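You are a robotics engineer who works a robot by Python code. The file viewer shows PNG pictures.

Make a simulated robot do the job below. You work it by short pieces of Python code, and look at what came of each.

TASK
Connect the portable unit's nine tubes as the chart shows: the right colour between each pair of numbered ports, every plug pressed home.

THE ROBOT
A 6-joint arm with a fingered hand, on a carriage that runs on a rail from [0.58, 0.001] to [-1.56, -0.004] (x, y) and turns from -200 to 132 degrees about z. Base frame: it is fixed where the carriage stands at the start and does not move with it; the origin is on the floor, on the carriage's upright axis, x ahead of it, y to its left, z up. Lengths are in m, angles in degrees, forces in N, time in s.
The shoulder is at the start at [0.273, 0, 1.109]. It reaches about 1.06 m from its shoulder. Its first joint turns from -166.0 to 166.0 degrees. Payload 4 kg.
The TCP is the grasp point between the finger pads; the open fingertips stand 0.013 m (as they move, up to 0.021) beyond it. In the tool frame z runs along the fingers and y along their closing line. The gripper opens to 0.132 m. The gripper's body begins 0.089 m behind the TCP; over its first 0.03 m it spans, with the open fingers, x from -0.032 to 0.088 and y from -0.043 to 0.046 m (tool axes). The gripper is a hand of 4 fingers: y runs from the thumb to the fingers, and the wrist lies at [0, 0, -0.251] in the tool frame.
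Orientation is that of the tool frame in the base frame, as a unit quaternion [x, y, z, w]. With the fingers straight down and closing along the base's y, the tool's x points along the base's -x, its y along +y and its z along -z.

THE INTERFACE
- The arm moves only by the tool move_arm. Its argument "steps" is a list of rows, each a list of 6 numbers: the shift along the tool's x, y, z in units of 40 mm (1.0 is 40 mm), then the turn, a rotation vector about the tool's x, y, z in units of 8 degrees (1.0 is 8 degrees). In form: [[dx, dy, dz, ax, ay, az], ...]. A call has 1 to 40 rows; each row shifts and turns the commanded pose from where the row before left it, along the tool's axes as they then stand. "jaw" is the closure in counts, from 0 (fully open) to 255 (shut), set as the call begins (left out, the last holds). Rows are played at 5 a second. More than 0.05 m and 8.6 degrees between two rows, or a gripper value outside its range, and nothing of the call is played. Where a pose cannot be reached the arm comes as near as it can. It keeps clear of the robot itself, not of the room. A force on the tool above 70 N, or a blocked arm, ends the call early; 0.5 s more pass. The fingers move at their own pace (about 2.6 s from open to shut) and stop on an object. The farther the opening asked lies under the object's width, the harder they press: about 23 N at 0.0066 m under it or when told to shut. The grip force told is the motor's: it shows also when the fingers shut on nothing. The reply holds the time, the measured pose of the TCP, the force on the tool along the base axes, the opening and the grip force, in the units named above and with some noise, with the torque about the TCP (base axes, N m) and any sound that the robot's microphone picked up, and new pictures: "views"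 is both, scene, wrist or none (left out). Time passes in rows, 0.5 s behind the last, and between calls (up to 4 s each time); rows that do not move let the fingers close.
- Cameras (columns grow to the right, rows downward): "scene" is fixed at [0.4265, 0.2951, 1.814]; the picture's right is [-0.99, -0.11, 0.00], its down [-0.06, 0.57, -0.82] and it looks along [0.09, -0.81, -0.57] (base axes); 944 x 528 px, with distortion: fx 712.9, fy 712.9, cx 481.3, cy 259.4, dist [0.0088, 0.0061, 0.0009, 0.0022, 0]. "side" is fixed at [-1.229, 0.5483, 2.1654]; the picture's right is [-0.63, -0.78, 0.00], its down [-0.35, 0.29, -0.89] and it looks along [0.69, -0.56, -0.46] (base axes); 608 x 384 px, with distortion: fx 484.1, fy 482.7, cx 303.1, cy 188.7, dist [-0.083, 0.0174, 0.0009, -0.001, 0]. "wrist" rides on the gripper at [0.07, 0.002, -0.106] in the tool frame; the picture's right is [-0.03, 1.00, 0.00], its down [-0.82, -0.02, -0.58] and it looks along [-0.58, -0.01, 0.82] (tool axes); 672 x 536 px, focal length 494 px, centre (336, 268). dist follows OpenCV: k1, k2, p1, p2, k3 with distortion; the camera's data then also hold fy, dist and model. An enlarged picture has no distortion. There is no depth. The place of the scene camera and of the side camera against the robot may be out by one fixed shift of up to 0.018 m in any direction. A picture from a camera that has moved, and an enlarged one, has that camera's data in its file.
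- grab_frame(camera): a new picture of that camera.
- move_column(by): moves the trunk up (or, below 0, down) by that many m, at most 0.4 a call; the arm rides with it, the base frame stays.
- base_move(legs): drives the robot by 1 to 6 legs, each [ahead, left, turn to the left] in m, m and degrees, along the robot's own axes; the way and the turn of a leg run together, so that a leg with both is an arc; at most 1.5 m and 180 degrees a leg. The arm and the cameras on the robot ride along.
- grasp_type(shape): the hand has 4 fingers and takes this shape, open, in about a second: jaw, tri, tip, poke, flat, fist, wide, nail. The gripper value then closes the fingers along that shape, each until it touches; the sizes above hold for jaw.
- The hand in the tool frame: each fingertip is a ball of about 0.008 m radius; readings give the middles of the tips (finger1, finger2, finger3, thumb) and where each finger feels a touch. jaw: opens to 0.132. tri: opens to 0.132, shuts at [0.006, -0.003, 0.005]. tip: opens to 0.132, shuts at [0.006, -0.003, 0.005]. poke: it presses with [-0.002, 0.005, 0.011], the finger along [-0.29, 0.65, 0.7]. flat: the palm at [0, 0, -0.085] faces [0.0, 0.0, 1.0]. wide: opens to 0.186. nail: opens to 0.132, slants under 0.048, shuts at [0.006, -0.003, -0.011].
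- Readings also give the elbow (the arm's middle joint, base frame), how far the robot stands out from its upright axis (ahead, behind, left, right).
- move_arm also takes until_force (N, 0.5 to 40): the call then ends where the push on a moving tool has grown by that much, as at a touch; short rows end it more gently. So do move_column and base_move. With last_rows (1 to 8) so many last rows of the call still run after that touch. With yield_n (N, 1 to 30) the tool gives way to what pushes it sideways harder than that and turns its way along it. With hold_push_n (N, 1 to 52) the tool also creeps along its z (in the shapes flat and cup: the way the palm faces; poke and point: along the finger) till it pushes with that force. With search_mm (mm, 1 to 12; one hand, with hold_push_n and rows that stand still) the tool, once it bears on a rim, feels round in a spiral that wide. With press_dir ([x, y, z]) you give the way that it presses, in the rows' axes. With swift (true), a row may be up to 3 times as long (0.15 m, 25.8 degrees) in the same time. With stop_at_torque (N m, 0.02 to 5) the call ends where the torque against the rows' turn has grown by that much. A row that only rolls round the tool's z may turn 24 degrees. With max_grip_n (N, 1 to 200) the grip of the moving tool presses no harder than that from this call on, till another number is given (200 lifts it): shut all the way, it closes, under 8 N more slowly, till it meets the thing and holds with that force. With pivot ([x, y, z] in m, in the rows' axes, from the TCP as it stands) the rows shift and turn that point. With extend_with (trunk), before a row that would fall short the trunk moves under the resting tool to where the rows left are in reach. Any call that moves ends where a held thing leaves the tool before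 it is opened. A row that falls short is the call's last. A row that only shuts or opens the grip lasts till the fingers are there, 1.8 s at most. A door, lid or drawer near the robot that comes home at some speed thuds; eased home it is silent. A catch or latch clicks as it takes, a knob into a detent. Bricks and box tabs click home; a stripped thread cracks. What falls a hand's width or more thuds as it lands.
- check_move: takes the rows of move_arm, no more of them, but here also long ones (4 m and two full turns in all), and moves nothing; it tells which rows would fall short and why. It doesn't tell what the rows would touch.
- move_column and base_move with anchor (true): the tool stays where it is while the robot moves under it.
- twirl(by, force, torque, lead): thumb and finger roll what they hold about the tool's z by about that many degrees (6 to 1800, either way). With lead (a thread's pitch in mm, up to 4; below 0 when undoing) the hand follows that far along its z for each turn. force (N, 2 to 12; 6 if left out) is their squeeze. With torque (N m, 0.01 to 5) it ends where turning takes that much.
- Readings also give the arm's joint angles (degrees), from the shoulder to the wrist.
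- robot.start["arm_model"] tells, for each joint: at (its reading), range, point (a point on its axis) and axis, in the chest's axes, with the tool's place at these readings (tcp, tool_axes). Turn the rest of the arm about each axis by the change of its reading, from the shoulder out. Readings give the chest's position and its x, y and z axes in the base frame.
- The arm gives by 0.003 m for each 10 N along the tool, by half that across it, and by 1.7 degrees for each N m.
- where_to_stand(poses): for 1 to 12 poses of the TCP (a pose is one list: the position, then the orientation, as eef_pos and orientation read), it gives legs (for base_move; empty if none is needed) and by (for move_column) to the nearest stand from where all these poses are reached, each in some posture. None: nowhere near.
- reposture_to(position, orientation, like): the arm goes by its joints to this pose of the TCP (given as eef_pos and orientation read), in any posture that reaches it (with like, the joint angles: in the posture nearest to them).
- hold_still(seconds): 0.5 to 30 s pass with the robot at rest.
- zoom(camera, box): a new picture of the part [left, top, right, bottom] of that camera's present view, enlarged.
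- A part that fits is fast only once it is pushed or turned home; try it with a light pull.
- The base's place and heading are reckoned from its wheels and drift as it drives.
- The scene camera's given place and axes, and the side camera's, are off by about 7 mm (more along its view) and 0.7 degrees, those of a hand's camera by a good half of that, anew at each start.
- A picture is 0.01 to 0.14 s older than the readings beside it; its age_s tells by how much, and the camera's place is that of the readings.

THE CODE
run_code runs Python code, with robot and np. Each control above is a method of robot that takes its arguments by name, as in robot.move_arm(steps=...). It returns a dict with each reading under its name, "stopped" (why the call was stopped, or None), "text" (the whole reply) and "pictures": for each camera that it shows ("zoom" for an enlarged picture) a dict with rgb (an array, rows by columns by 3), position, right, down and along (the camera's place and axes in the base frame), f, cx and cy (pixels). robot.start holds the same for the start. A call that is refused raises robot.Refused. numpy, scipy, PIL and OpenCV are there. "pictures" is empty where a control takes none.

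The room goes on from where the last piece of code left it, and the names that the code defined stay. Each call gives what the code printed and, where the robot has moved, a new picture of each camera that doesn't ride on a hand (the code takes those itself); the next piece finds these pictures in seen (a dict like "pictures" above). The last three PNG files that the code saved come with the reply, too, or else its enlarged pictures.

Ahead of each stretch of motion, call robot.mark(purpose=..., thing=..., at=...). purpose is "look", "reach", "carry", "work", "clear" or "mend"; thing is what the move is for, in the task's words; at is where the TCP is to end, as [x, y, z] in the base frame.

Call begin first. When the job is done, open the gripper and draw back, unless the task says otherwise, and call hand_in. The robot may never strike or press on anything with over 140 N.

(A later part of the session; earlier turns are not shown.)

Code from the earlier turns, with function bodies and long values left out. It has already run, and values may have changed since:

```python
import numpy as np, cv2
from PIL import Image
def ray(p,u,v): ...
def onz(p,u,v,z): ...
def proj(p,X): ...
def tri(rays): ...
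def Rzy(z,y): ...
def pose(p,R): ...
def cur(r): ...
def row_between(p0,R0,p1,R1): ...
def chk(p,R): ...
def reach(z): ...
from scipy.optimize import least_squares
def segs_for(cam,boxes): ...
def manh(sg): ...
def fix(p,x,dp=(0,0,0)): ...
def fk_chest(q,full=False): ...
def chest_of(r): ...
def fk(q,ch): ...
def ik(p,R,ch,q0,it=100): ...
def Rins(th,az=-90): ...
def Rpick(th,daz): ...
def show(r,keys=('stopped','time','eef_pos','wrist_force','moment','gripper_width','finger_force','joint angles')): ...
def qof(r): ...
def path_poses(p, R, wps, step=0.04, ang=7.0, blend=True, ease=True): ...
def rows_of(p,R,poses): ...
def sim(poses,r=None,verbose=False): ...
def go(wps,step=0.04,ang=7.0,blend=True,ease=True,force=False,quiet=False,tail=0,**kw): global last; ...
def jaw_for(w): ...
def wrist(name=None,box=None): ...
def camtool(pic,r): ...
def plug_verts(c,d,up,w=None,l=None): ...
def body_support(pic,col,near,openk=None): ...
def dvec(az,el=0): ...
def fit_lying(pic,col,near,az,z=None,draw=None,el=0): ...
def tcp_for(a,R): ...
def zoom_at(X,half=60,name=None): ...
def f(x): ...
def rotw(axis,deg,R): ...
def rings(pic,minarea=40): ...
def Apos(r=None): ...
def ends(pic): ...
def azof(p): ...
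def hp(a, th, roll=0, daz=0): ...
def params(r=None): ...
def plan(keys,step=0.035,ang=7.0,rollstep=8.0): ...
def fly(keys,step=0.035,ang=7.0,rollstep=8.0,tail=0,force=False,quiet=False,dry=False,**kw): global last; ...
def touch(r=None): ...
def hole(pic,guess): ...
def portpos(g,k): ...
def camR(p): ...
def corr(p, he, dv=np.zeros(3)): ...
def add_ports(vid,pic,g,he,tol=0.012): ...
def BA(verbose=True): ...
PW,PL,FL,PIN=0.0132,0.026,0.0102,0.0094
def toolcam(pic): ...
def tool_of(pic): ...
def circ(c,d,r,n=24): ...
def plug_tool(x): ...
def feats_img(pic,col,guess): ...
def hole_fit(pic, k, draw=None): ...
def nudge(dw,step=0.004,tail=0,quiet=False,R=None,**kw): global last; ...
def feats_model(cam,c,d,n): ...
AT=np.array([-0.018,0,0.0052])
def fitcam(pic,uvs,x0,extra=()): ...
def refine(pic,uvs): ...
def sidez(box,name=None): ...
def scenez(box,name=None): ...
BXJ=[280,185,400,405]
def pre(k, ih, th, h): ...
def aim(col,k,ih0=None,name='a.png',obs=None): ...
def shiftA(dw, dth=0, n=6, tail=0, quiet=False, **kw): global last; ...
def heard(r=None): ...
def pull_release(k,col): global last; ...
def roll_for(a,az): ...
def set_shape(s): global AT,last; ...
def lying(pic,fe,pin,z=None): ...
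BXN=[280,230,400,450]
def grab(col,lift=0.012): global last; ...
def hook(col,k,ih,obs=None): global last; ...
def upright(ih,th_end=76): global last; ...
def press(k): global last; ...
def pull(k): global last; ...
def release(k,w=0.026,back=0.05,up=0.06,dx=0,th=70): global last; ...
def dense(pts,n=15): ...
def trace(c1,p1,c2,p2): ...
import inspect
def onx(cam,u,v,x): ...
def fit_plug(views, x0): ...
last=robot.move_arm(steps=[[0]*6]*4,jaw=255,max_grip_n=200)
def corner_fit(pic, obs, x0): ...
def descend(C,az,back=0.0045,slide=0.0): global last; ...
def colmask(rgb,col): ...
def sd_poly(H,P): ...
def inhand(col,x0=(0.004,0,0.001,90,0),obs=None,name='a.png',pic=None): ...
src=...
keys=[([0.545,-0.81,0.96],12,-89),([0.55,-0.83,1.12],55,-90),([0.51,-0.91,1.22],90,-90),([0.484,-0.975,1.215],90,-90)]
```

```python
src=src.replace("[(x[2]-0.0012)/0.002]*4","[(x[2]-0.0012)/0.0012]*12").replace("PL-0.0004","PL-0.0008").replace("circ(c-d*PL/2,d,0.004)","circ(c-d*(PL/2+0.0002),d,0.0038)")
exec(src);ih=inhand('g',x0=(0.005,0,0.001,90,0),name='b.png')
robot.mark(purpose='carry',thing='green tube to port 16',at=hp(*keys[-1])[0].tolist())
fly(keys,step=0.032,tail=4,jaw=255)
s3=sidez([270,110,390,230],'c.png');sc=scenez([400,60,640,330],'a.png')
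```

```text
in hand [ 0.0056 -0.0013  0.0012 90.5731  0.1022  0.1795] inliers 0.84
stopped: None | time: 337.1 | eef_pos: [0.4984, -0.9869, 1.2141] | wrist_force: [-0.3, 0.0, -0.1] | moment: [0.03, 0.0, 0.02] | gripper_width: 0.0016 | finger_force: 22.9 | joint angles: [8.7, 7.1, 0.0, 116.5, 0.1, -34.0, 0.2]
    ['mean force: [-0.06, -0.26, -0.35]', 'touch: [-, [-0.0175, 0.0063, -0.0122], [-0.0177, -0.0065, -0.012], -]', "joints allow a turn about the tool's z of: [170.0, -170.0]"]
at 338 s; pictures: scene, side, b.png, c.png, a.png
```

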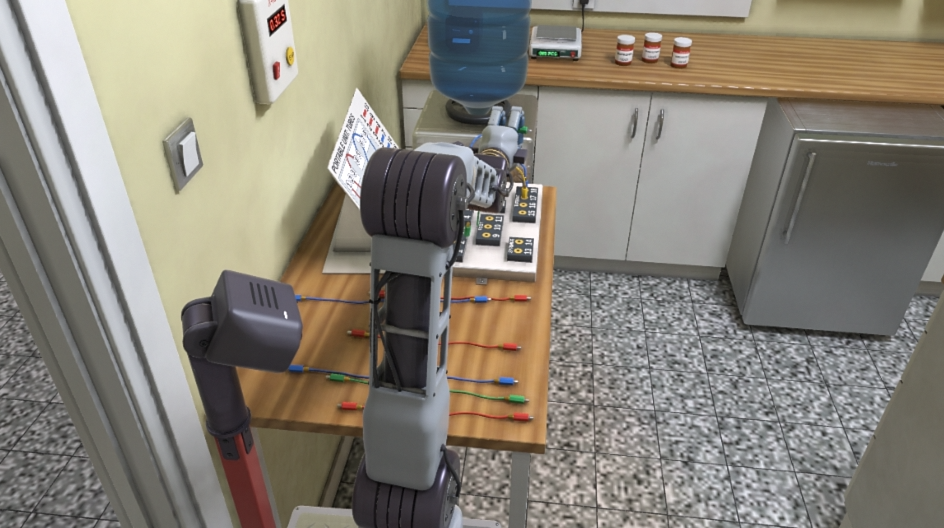

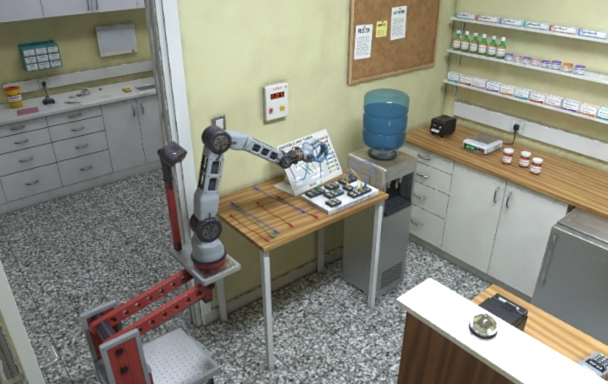

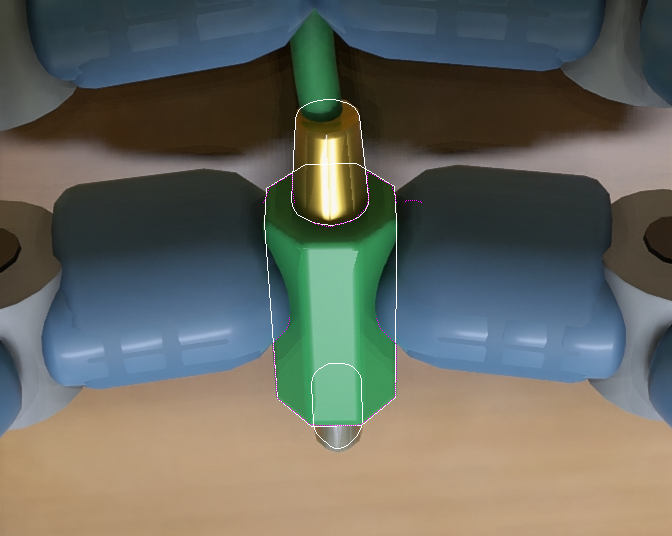

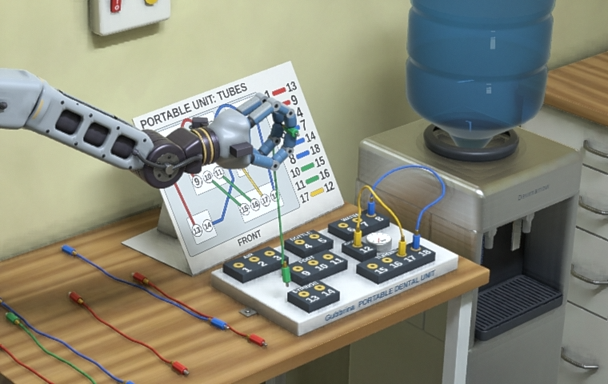

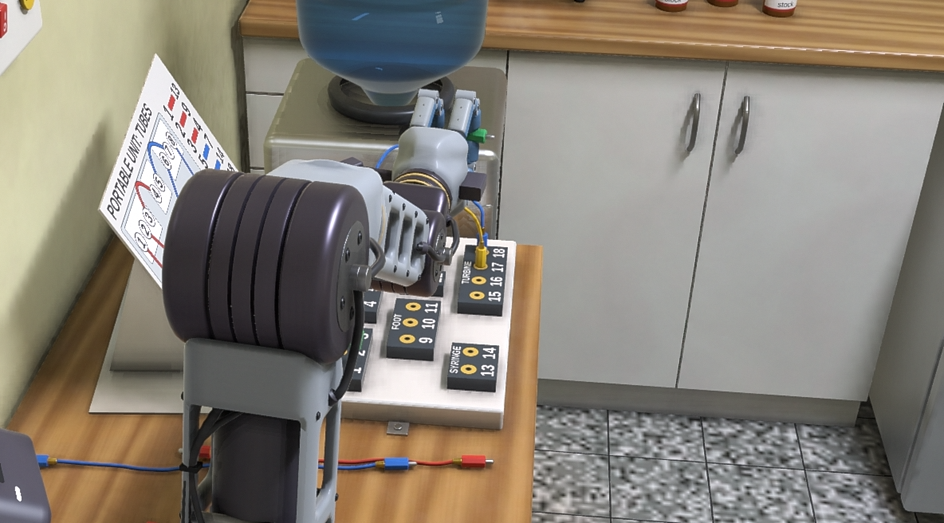

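```python
ims=[]
for i in range(3):
    s3=sidez([305,165,355,215]);ims.append(s3['rgb'][:,150:450])
Image.fromarray(np.concatenate(ims,1)).save('c.png')
sc=scenez([440,190,540,290],'a.png')
print(params())
```

```text
[  0.4818  -0.9743   1.214   90.3084 -89.7372]
at 344 s; pictures: c.png, a.png
```

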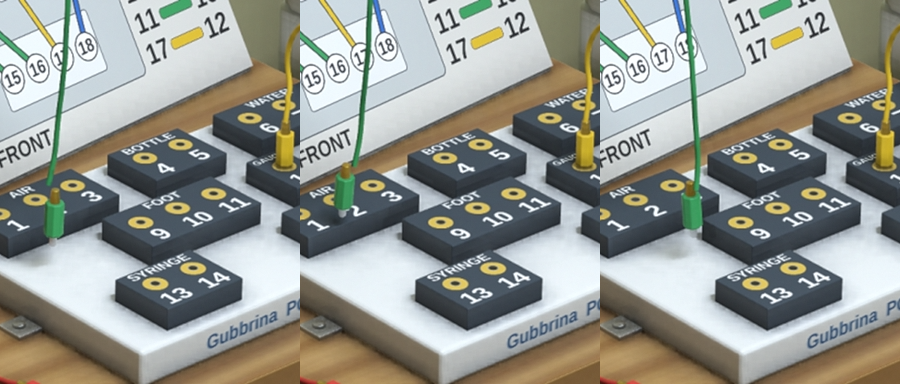

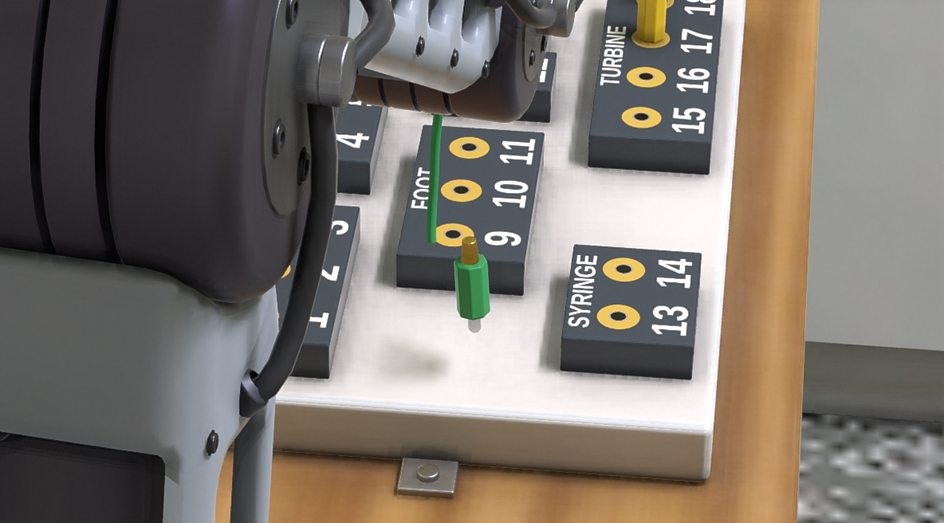

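```python
last=robot.hold_still(seconds=12)
def blob(pic,col,near=None):
    m=colmask(pic['rgb'],col).astype(np.uint8);k=max(3,int(pic['f']*0.007/2.3))
    m=cv2.morphologyEx(m,cv2.MORPH_OPEN,np.ones((k,k),np.uint8));n,lab,stt,cen=cv2.connectedComponentsWithStats(m)
    if n<2: return None
    if near is None: return cen[1+np.argmax(stt[1:,4])]
    uv=proj(pic,near)[0];return cen[1+np.argmin(np.linalg.norm(cen[1:]-uv,axis=1))]
def hang(col,near,n=4):
    R1=[];R2=[]
    for i in range(n):
        s3=sidez([305,165,355,215],'c.png');b=blob(s3,col,near)
        if b is not None: R1.append(b)
        sc=scenez([440,190,540,290],'a.png');b=blob(sc,col,near)
        if b is not None: R2.append(b)
    print(np.round(R1),np.round(R2))
    X=tri([ray(s3,*np.mean(R1,0)),ray(sc,*np.mean(R2,0))]);print(X,X[0]-Apos());return X[0]
X=hang('g',np.array([0.545,-1.0,0.93]))
```

```text
[[227. 223.]
 [230. 223.]
 [224. 215.]
 [220. 216.]] [[423. 267.]
 [416. 269.]
 [433. 276.]
 [443. 276.]]
(array([ 0.554 , -0.9985,  0.9264]), [0.0002, 0.0002]) [ 0.0722 -0.0243 -0.2875]
at 365 s; pictures: scene, side, c.png, a.png
```

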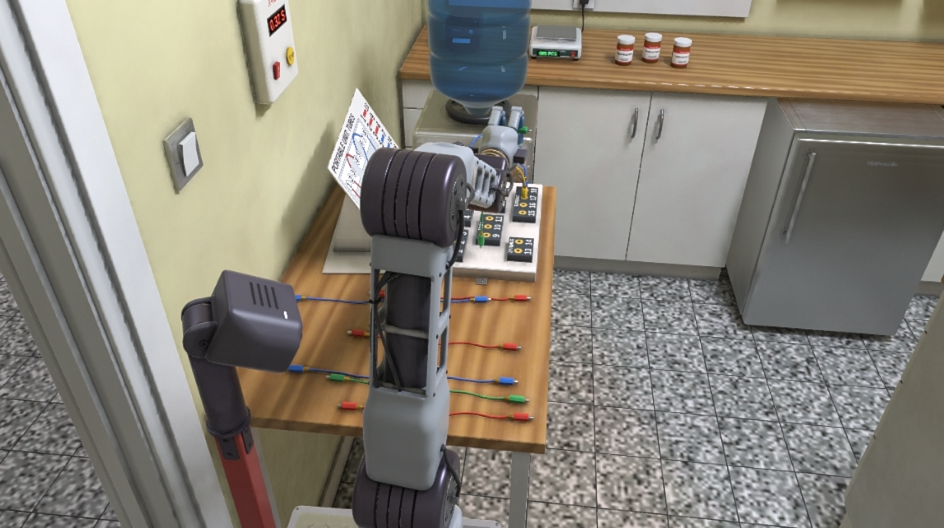

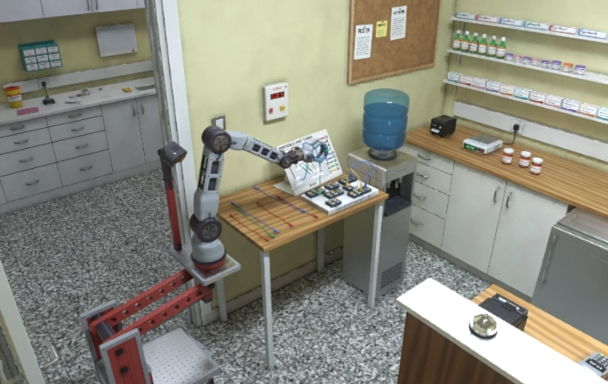

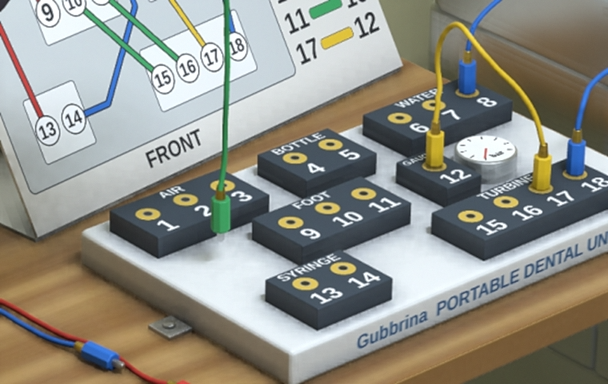

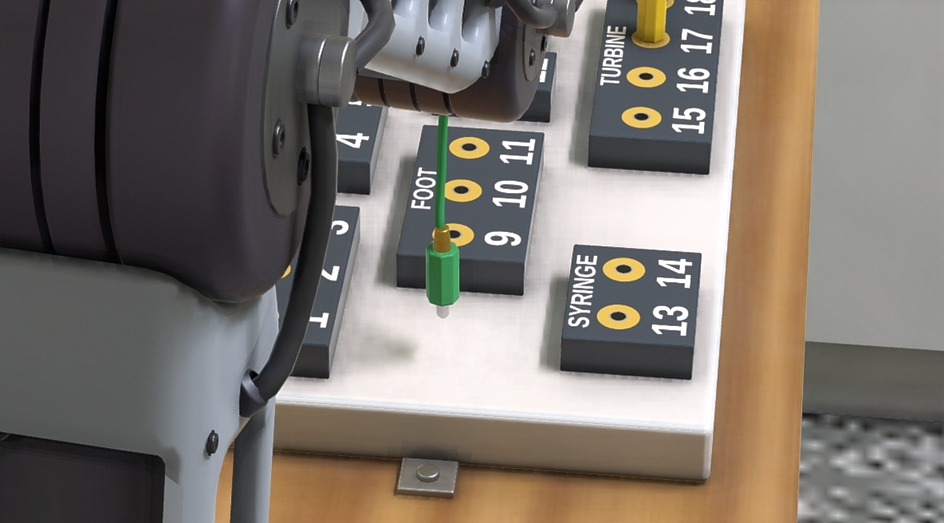

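```python
ih=inhand('g',x0=ih['x'],name=None)
k=16;apre=pre(k,ih,78,0.012);print(apre)
robot.mark(purpose='carry',thing='green plug to port 16',at=hp(apre,78)[0].tolist())
fly([([0.467,-0.974,1.204],90,-90),([0.466,-0.976,1.194],90,-90)],step=0.006,tail=0,quiet=True)
fly([([0.466,-1.03,1.172],90,-90),([0.468,-1.10,1.10],86,-78),([0.472,-1.15,1.02],81,-42),([0.474,-1.183,0.968],78,-8),(apre,78,0)],step=0.022,tail=2,jaw=255)
s3=sidez([305,160,385,220],'c.png');sc=scenez([440,170,560,290],'b.png')
ih=aim('g',k,ih)
```

```text
in hand [ 0.0054 -0.0012  0.0013 91.4663 -0.0063 -0.2745] inliers 0.74
[ 0.4722 -1.2071  0.9461]
stopped: None | time: 376.7 | eef_pos: [0.4688, -1.2214, 0.964] | wrist_force: [0.2, 0.0, 0.1] | moment: [-0.01, -0.05, -0.01] | gripper_width: 0.0015 | finger_force: 23.2 | joint angles: [8.8, 49.5, 0.0, 78.5, 0.7, -25.9, 89.1]
    ['mean force: [0.03, -0.31, -0.18]', 'touch: [-, [-0.0184, 0.0057, -0.0118], [-0.0178, -0.0064, -0.0118], -]', "joints allow a turn about the tool's z of: [80.0, -260.0]"]
in hand [ 0.0055 -0.0012  0.0015 92.0592  0.03   -0.7739] inliers 0.72
hole [ 0.474  -1.2026  0.9068] r 0.00914 60 grid [ 0.4741 -1.2021  0.9068] | tip [ 0.4707 -1.2013  0.9209] dir [ 0.025   0.245  -0.9692] | hole-tip [ 0.0033 -0.0013 -0.0141] | pose [ 0.4672 -1.2204  0.9636]
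at 377 s; pictures: scene, side, c.png, b.png, a.png
```

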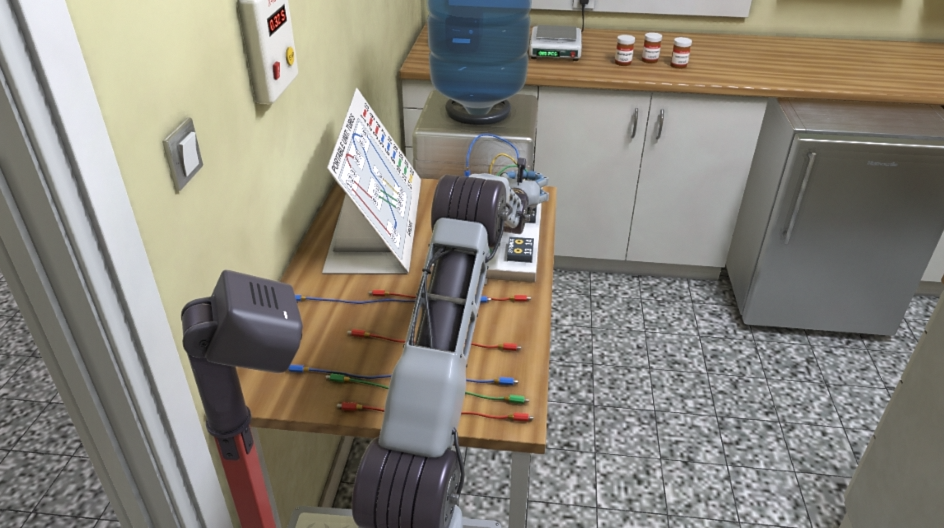

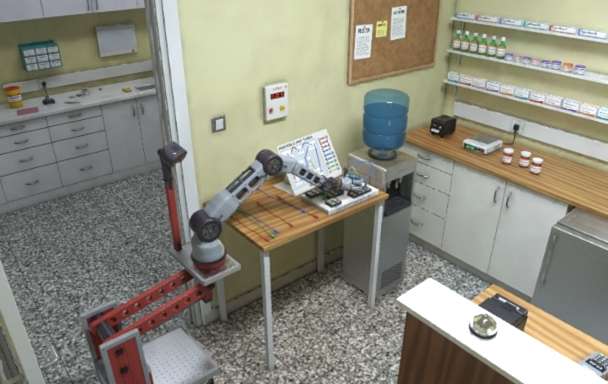

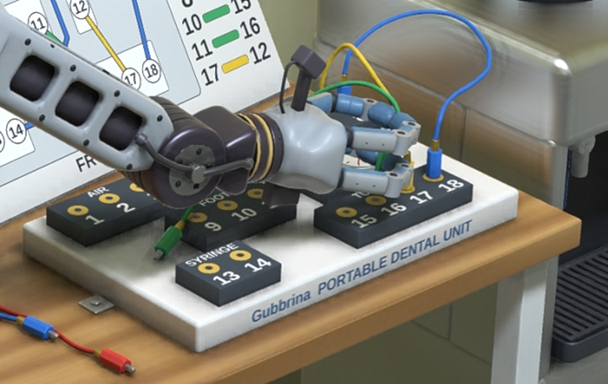

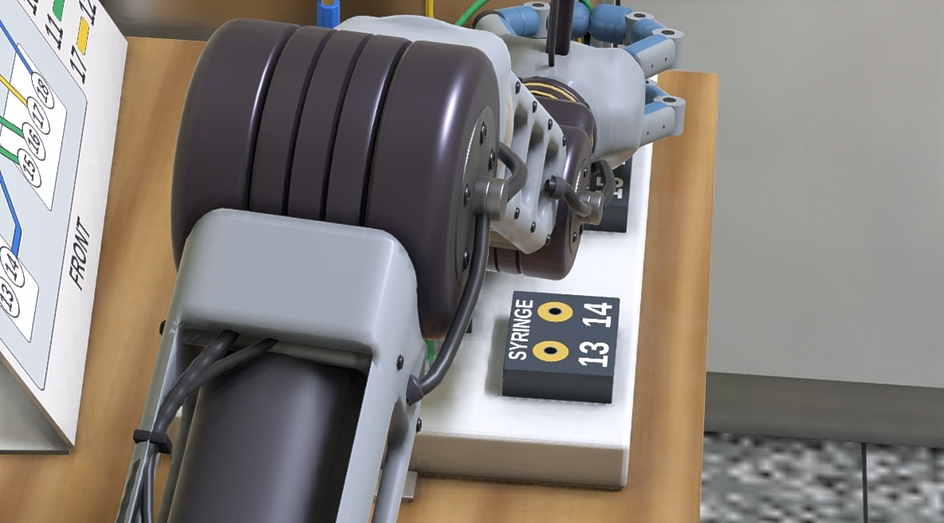

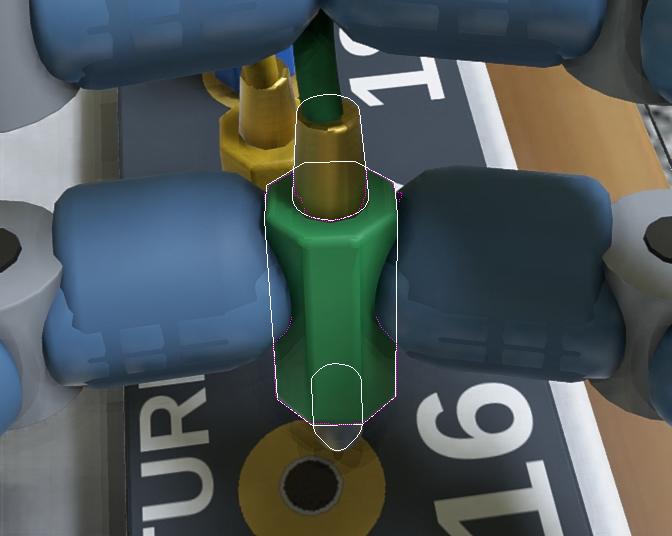

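```python
ih=hook('g',k,ih)
print('depth',ih['hole'][2]-ih['tipw'][2])
Image.open('a.png').save('b.png')
if ih['hole'][2]-ih['tipw'][2]>0.001:
    upright(ih)
    ih=aim('g',k,dict(x=np.r_[ih['x'][:3],78,0]))
```

```text
in hand [ 0.0055 -0.0012  0.0016 91.8803  0.1893  0.2814] inliers 0.58
hole [ 0.4743 -1.2032  0.9068] r 0.00902 56 grid [ 0.4741 -1.2021  0.9068] | tip [ 0.4738 -1.2051  0.9083] dir [ 0.0211  0.2404 -0.9705] | hole-tip [ 0.0005  0.0019 -0.0015] | pose [ 0.4705 -1.224   0.9512]
stopped: stopped in row 8: the force on the tool changed by as much as was asked; the commanded pose now lies on the row's line, as far along as the tool got | time: 380.4 | eef_pos: [0.4717, -1.2236, 0.9477] | wrist_force: [0.1, -0.6, 0.2] | moment: [0.0, -0.02, 0.0] | gripper_width: 0.0015 | finger_force: 22.9 | joint angles: [8.5, 51.0, 0.0, 78.4, 1.3, -27.2, 88.6]
    ['touch: [-, [-0.0184, 0.0058, -0.012], [-0.0184, -0.0078, -0.0125], -]', "joints allow a turn about the tool's z of: [80.0, -260.0]", "stopped in row 8: the force on the tool changed by as much as was asked; the commanded pose now lies on the row's line, as far along as the tool got"]
in hand [ 0.0055 -0.0013  0.0017 91.3318 -0.0835 -0.3794] inliers 0.53
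hole [ 0.4739 -1.2035  0.9068] r 0.00919 49 grid [ 0.4741 -1.2021  0.9068] | tip [ 0.4739 -1.2041  0.9047] dir [ 0.0248  0.2299 -0.9729] | hole-tip [0.0001 0.0006 0.0021] | pose [ 0.4704 -1.2227  0.9476]
depth 0.0021245980417166077
stopped: None | time: 388.6 | eef_pos: [0.4721, -1.2164, 0.947] | wrist_force: [-0.8, -1.1, 3.2] | moment: [0.02, 0.0, 0.0] | gripper_width: 0.0067 | finger_force: 0.1 | joint angles: [8.5, 50.0, 0.0, 79.4, 1.3, -25.7, 88.7]
    ['mean force: [-0.22, -0.94, 2.39]', 'touch: [-, [-0.0181, 0.0063, -0.0114], [-0.0182, -0.0055, -0.0104], -]', "joints allow a turn about the tool's z of: [80.0, -260.0]"]
[[0.0179, 0.0106, -0.0107], [-0.0184, 0.012, -0.0102], [-0.0175, -0.0117, -0.0102], [0.0178, -0.0119, -0.0103]]
in hand [ 0.0044 -0.0009  0.0032 81.7388 -0.4297 -1.6303] inliers 0.6
hole [ 0.4748 -1.2037  0.9068] r 0.00919 45 grid [ 0.4741 -1.2021  0.9068] | tip [ 0.4749 -1.2038  0.9054] dir [ 0.0157  0.0909 -0.9958] | hole-tip [-0.0001  0.0001  0.0014] | pose [ 0.4722 -1.2173  0.9474]
at 389 s; pictures: scene, side, b.png, a.png
```

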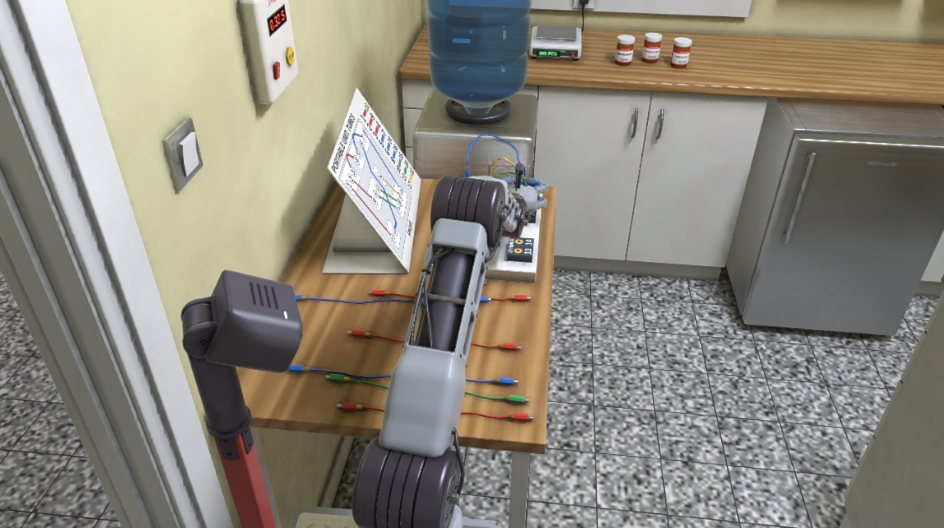

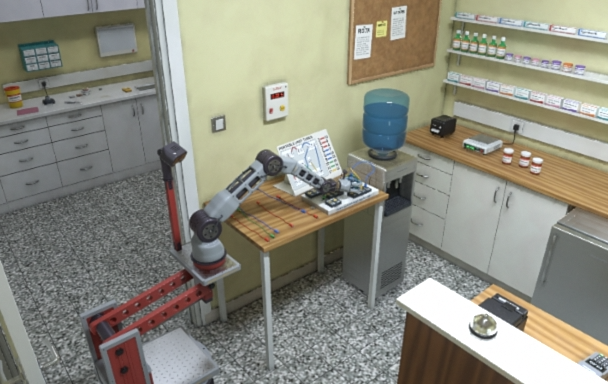

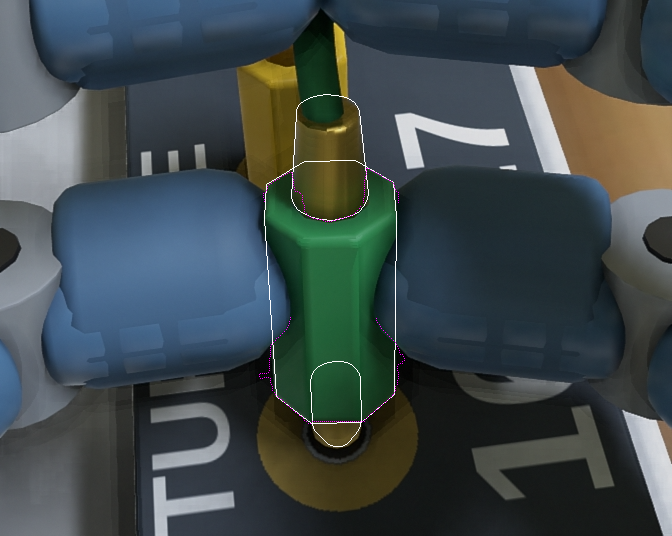

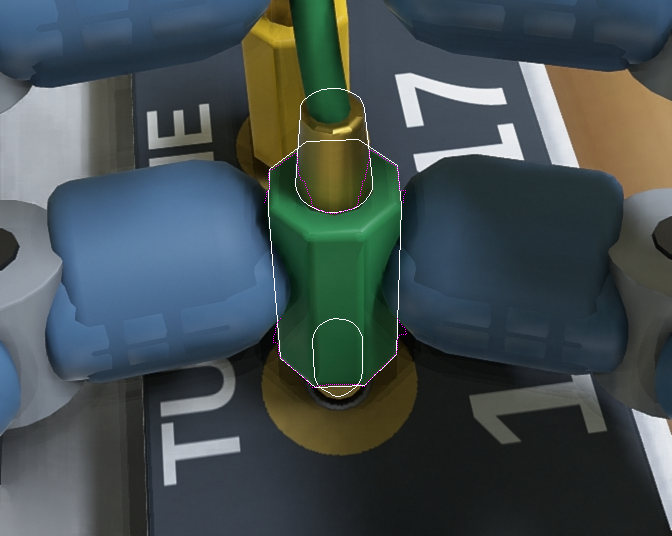

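```python
def second(ih):
    L=PL/2+PIN+ih['x'][0];dw=ih['dw'];back=np.array([dw[0],dw[1],0])*L
    if np.linalg.norm(back)>0.0009: shiftA(back+[0,0,-0.0006],n=3,tail=2)
second(ih)
robot.mark(purpose='work',thing='green plug into port 16',at=(np.array(last['eef_pos'])-[0,0,0.009]).tolist())
ok=press(k)
```

```text
stopped: None | time: 390.1 | eef_pos: [0.4728, -1.2129, 0.9474] | wrist_force: [0.4, -1.0, 2.9] | moment: [0.0, 0.0, 0.03] | gripper_width: 0.0063 | finger_force: 0.0 | joint angles: [8.5, 49.7, 0.0, 80.2, 1.3, -26.2, 88.8]
    ['mean force: [0.04, -1.04, 2.75]', 'touch: [-, [-0.0183, 0.0062, -0.0106], [-0.0187, -0.0069, -0.0108], -]', "joints allow a turn about the tool's z of: [80.0, -260.0]"]
stopped: None | time: 394.1 | eef_pos: [0.473, -1.2164, 0.9391] | wrist_force: [0.7, -1.9, 15.2] | moment: [0.2, -0.07, 0.03] | gripper_width: 0.0027 | finger_force: 23.1 | joint angles: [8.5, 50.7, 0.0, 79.9, 1.3, -27.3, 88.7]
    ['mean force: [0.8, -1.93, 14.6]', 'touch: [-, [-0.0191, 0.0071, -0.0111], [-0.0194, -0.0064, -0.0099], -]', "joints allow a turn about the tool's z of: [80.0, -260.0]", 'heard: snap']
went 0.007 snap True
at 394 s; pictures: scene, side, a.png
```

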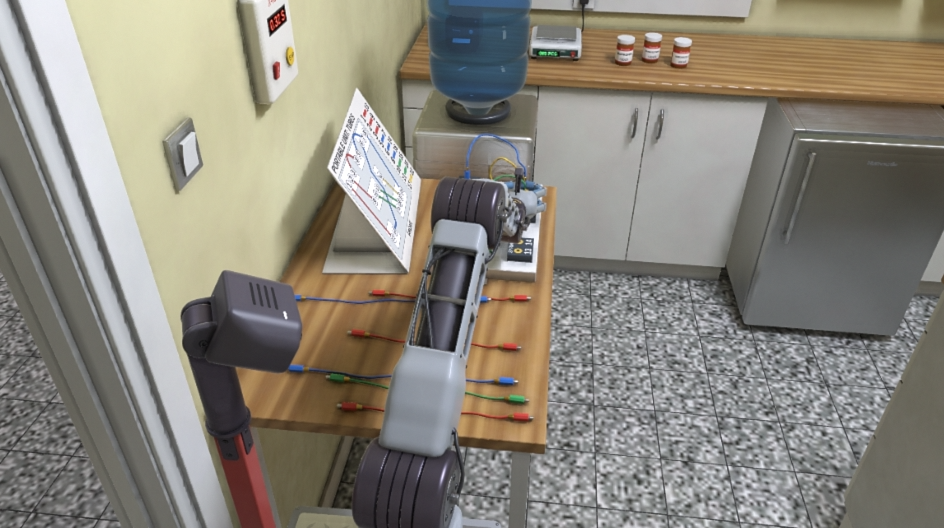

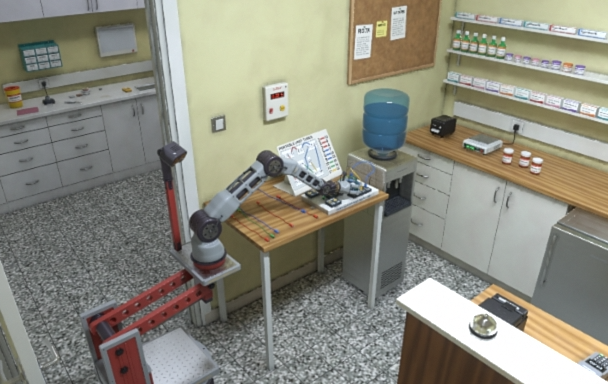

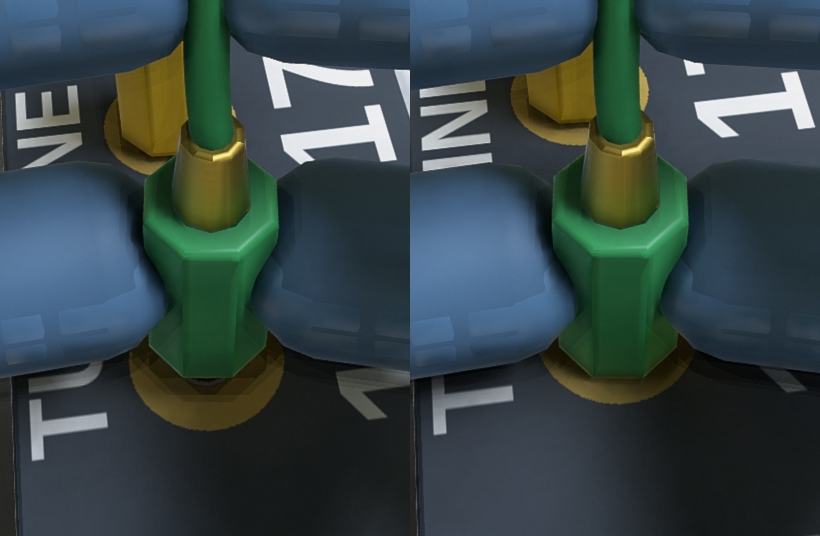

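```python
ok=pull(k)
s3=sidez([305,160,385,220],'c.png');p=wrist('a.png')
```

```text
pull -0.63 [0.4717, -1.215, 0.9391] []
at 397 s; pictures: scene, side, c.png, a.png
```

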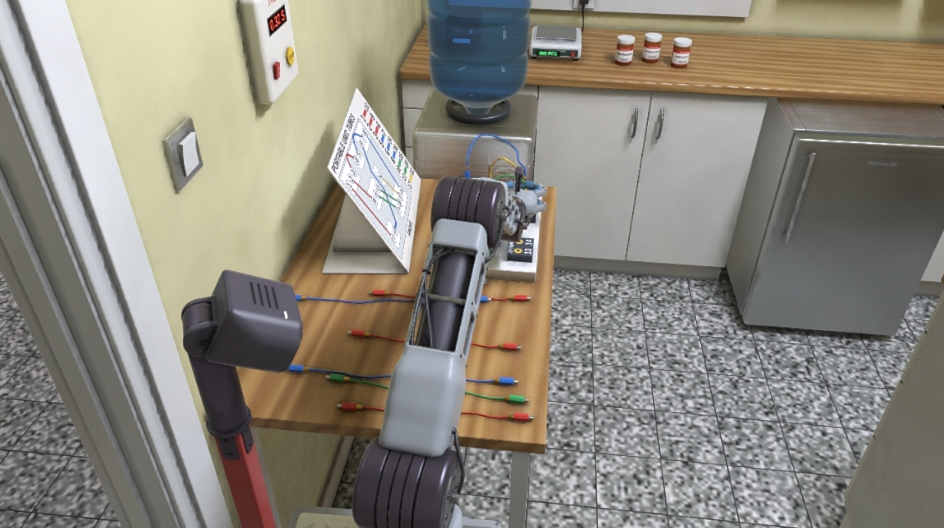

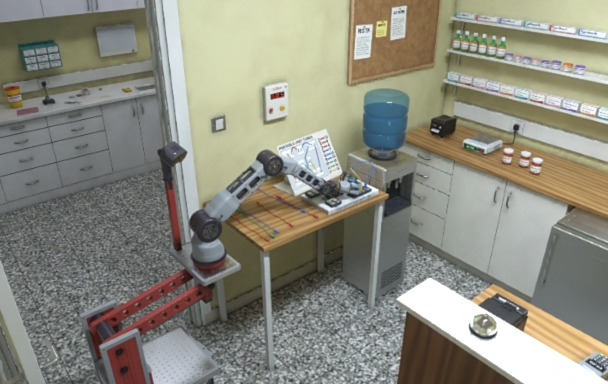

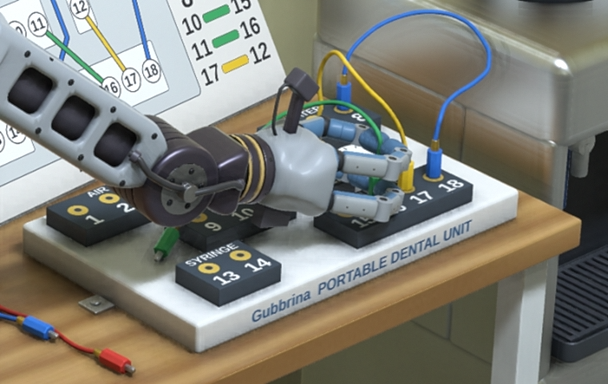

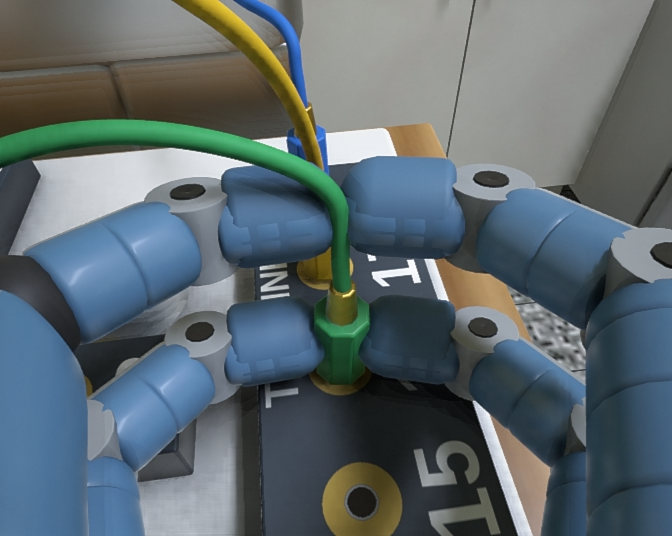

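```python
def pull(k):
    global last
    Fz=last['mean force'][2]
    nudge([0,0,Fz/1450+0.0052],step=0.004,tail=3,quiet=True);F=last['mean force'][2]
    for i in range(2):
        if F>-1.5: nudge([0,0,0.002+max(0,F)/1400],tail=3,quiet=True);F=last['mean force'][2]
    print('pull',F,last['eef_pos'],heard());return F<-1.4
nudge([0,0,0.0022],tail=3);F=last['mean force'][2]
if F<-1.4:
    robot.mark(purpose='clear',thing='green plug in port 16',at=hp([0.465,-1.06,1.02],50)[0].tolist())
    nudge([0,0,-0.001],jaw=jaw_for(0.034),tail=2,quiet=True);a=Apos();f=dvec(azof(a))
    fly([(a-f*0.028+[0,0,0.008],76,0),(a-f*0.07+[-0.018,0,0.04],68,0),([0.47,-1.05,1.02],48,0)],step=0.025,tail=2)
    s3=sidez([305,160,385,220],'c.png');p=wrist('a.png');sc=scenez([440,170,560,290],'b.png')
```

```text
stopped: None | time: 397.6 | eef_pos: [0.4718, -1.214, 0.9482] | wrist_force: [-0.4, -1.4, 1.0] | moment: [-0.02, 0.04, -0.01] | gripper_width: 0.0026 | finger_force: 23.1 | joint angles: [8.5, 49.6, 0.0, 80.0, 1.3, -26.1, 88.7]
    ['mean force: [0.13, -0.61, -1.31]', 'touch: [-, [-0.019, 0.0069, -0.0115], [-0.0206, -0.0053, -0.0093], -]', "joints allow a turn about the tool's z of: [80.0, -260.0]", 'heard: pop']
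at 398 s; pictures: scene, side
```

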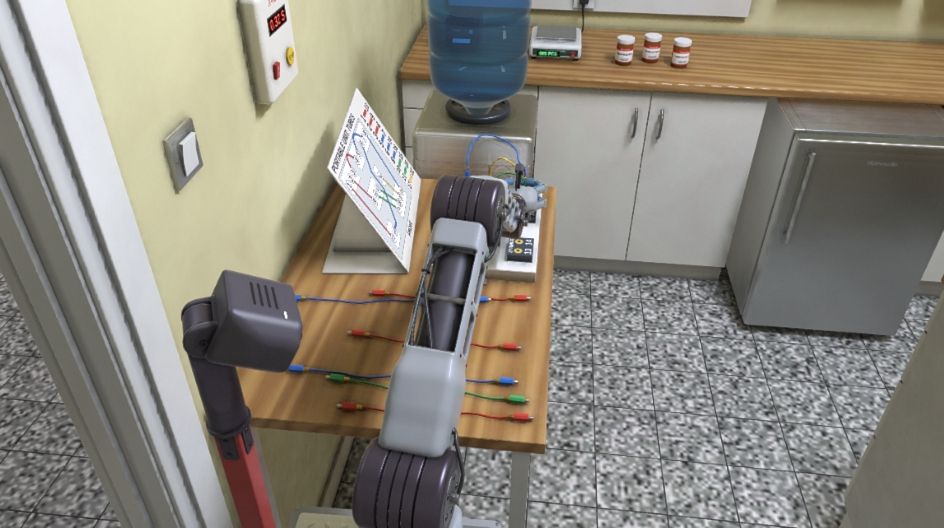

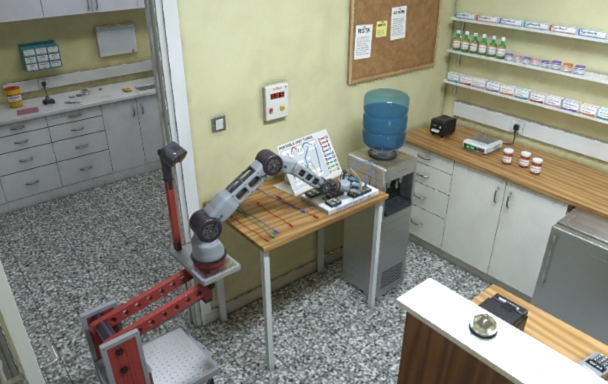

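```python
ih=aim('g',k,dict(x=np.r_[0.005,0,0.002,76,0]))
print(params(),last['text'])
```

```text
in hand [ 0.005  -0.0005  0.0026 74.9246 -1.8004  0.3604] inliers 0.64
hole [ 0.4742 -1.2028  0.9068] r 0.0092 41 grid [ 0.4741 -1.2021  0.9068] | tip [ 0.4741 -1.2032  0.9058] dir [ 0.0227 -0.0294 -0.9993] | hole-tip [0.0001 0.0004 0.001 ] | pose [ 0.4716 -1.2141  0.9482]
[ 0.4735 -1.1997  0.9332 76.3832 -0.168 ] time: 397.6
eef_pos: [0.4718, -1.214, 0.9482]
orientation: [-0.521, 0.589, -0.408, -0.465]
wrist_force: [-0.4, -1.4, 1.0]
mean force: [0.13, -0.61, -1.31]
moment: [-0.02, 0.04, -0.01]
gripper_width: 0.0026
finger_force: 23.1
shape: nail
fingertips: [[0.018, 0.0082, -0.0118], [-0.0181, 0.0124, -0.0116], [-0.0182, -0.0111, -0.0109], [0.0178, -0.0057, -0.0115]]
touch: [-, [-0.019, 0.0069, -0.0115], [-0.0206, -0.0053, -0.0093], -]
joint angles: [8.5, 49.6, 0.0, 80.0, 1.3, -26.1, 88.7]
elbow: [0.5412, -0.6606, 1.2165]
joints allow a turn about the tool's z of: [80.0, -260.0]
trunk travel left (down, up): [-0.286, 0.342]
robot x, y, heading: [0.5716, 0.0004, -88.3]
stands out: [1.22, 0.3, 0.24, 2.366]
chest position: [0.582, -0.3136, 0.9716]
chest axes: [[0.0295, -0.9996, 0.0], [0.9996, 0.0295, 0.0], [0.0, 0.0, 1.0]]
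heard: pop
at 398 s; pictures: a.png
```

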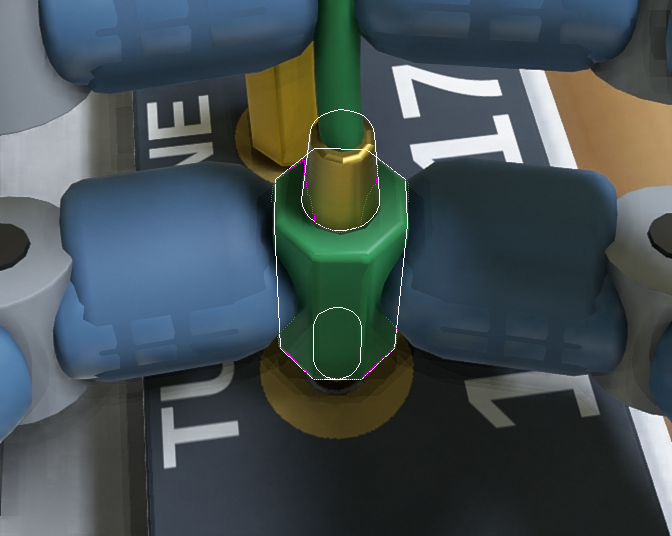

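```python
robot.mark(purpose='mend',thing='green plug into port 16',at=(np.array(last['eef_pos'])-[0,0,0.009]).tolist())
zc=last['eef_pos'][2]
nudge([0,0,-0.019],step=0.0019,tail=3,until_force=20);zc-=0.019;zs=last['eef_pos'][2];print(heard(),zc,zs)
if heard() and not last['stopped']:
    robot.mark(purpose='work',thing='green plug in port 16',at=list(last['eef_pos']))
    nudge([0,0,zs-zc],step=0.004,tail=4);zc=zs;print(zc)
    nudge([0,0,0.003],step=0.004,tail=4);zc+=0.003;print(zc)
pz=wrist('a.png',BXN)
```

```text
stopped: None | time: 400.6 | eef_pos: [0.4707, -1.2148, 0.9383] | wrist_force: [0.6, -2.5, 16.7] | moment: [0.19, 0.02, 0.0] | gripper_width: 0.0028 | finger_force: 22.5 | joint angles: [8.5, 50.7, 0.0, 80.0, 1.3, -27.4, 88.7]
    ['mean force: [0.77, -2.08, 16.7]', 'touch: [-, [-0.0188, 0.0073, -0.0109], [-0.0192, -0.0067, -0.0101], -]', "joints allow a turn about the tool's z of: [80.0, -260.0]", 'heard: snap']
['heard: snap'] 0.9292 0.9383
stopped: None | time: 402.0 | eef_pos: [0.4707, -1.215, 0.9388] | wrist_force: [-0.4, -1.6, 3.0] | moment: [0.04, 0.01, 0.0] | gripper_width: 0.0028 | finger_force: 23.0 | joint angles: [8.5, 50.5, 0.0, 79.9, 1.3, -26.8, 88.7]
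    ['mean force: [-0.04, -0.78, 3.76]', 'touch: [-, [-0.0186, 0.0075, -0.0107], [-0.0191, -0.006, -0.0097], -]', "joints allow a turn about the tool's z of: [80.0, -260.0]"]
0.9383
stopped: None | time: 403.1 | eef_pos: [0.4728, -1.2145, 0.9384] | wrist_force: [0.5, -2.5, 0.0] | moment: [-0.05, 0.06, 0.01] | gripper_width: 0.0026 | finger_force: 23.1 | joint angles: [8.5, 50.4, 0.0, 80.0, 1.3, -26.8, 88.7]
    ['mean force: [-0.11, -2.84, -0.15]', 'touch: [-, [-0.0188, 0.0071, -0.0112], [-0.0192, -0.0062, -0.0095], -]', "joints allow a turn about the tool's z of: [80.0, -260.0]"]
0.9413
at 403 s; pictures: scene, side, a.png
```

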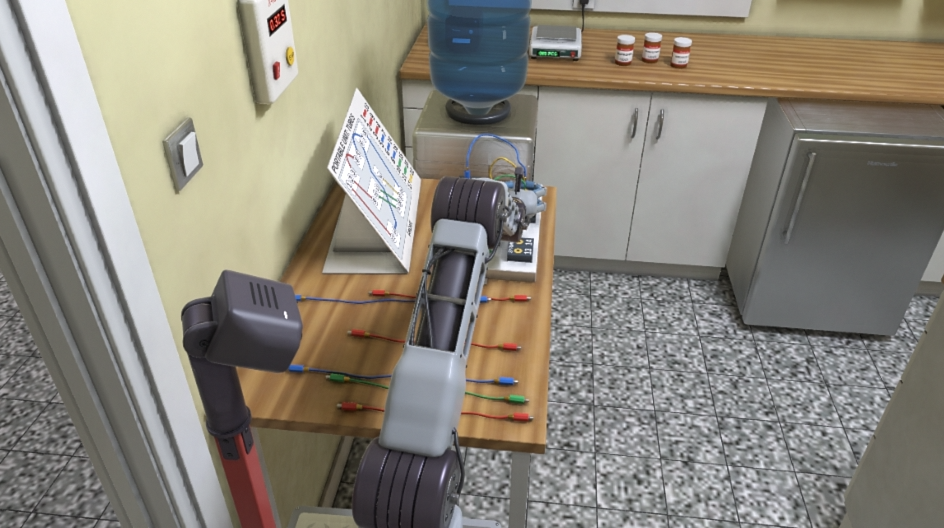

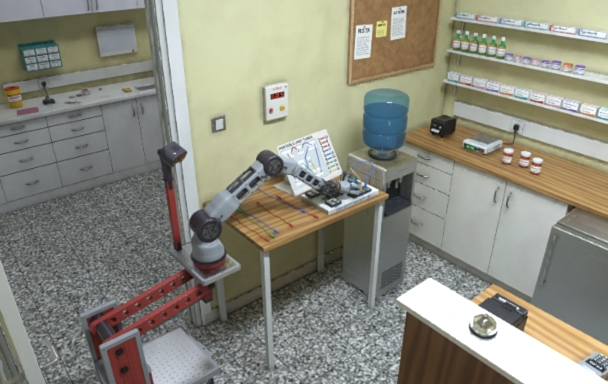

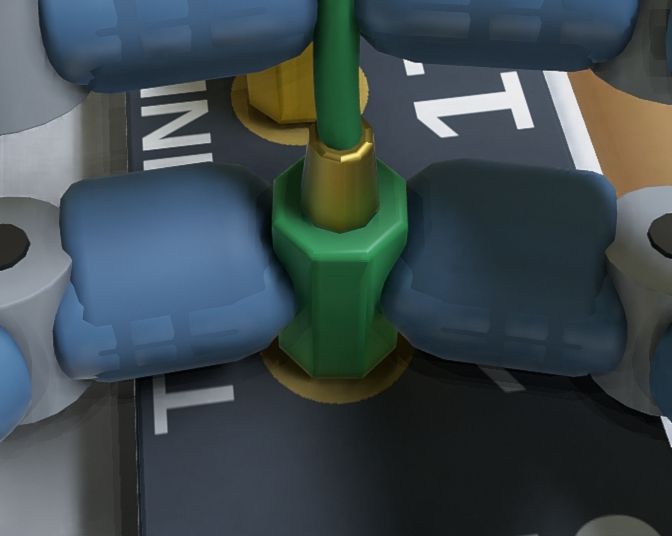

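```python
def pull(k):
    global last
    Fz=last['mean force'][2];z0=last['eef_pos'][2]
    robot.mark(purpose='work',thing=f'plug in port {k}, light pull',at=list(last['eef_pos']))
    nudge([0,0,Fz/1450+0.0036],step=0.004,tail=3,quiet=True);F=last['mean force'][2];dz=last['eef_pos'][2]-z0
    print('pull',F,'rose',round(dz,4),heard(),last['stopped']);return dz<0.0022 and not heard()
z0=last['eef_pos'][2];nudge([0,0,0.0027],tail=3)
if last['eef_pos'][2]-z0<0.002 and not heard():
    robot.mark(purpose='clear',thing='green plug in port 16',at=hp([0.47,-1.05,1.02],48)[0].tolist())
    nudge([0,0,-0.003],jaw=jaw_for(0.034),tail=2,quiet=True);a=Apos();f=dvec(azof(a))
    fly([(a-f*0.028+[0,0,0.008],76,0),(a-f*0.07+[-0.018,0,0.04],68,0),([0.47,-1.05,1.02],48,0)],step=0.025,tail=2)
    s3=sidez([305,160,385,220],'c.png');p=wrist('a.png');sc=scenez([440,170,560,290],'b.png')
```

```text
stopped: None | time: 404.0 | eef_pos: [0.4728, -1.2143, 0.9387] | wrist_force: [-0.1, -2.9, -4.9] | moment: [-0.14, 0.04, 0.02] | gripper_width: 0.0026 | finger_force: 22.6 | joint angles: [8.5, 50.3, 0.0, 80.1, 1.3, -26.7, 88.7]
    ['mean force: [0.12, -2.94, -4.2]', 'touch: [-, [-0.0186, 0.0074, -0.0116], [-0.0191, -0.0061, -0.0096], -]', "joints allow a turn about the tool's z of: [80.0, -260.0]"]
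stopped: None | time: 407.4 | eef_pos: [0.4661, -1.0694, 1.0279] | wrist_force: [-0.1, 0.3, -0.3] | moment: [0.0, -0.03, -0.02] | gripper_width: 0.0348 | finger_force: 0.1 | joint angles: [10.4, 26.5, 0.0, 90.8, 0.6, 14.8, 89.3]
    ['mean force: [-0.14, 0.1, -0.56]', "joints allow a turn about the tool's z of: [80.0, -260.0]"]
at 407 s; pictures: scene, side, c.png, a.png, b.png
```

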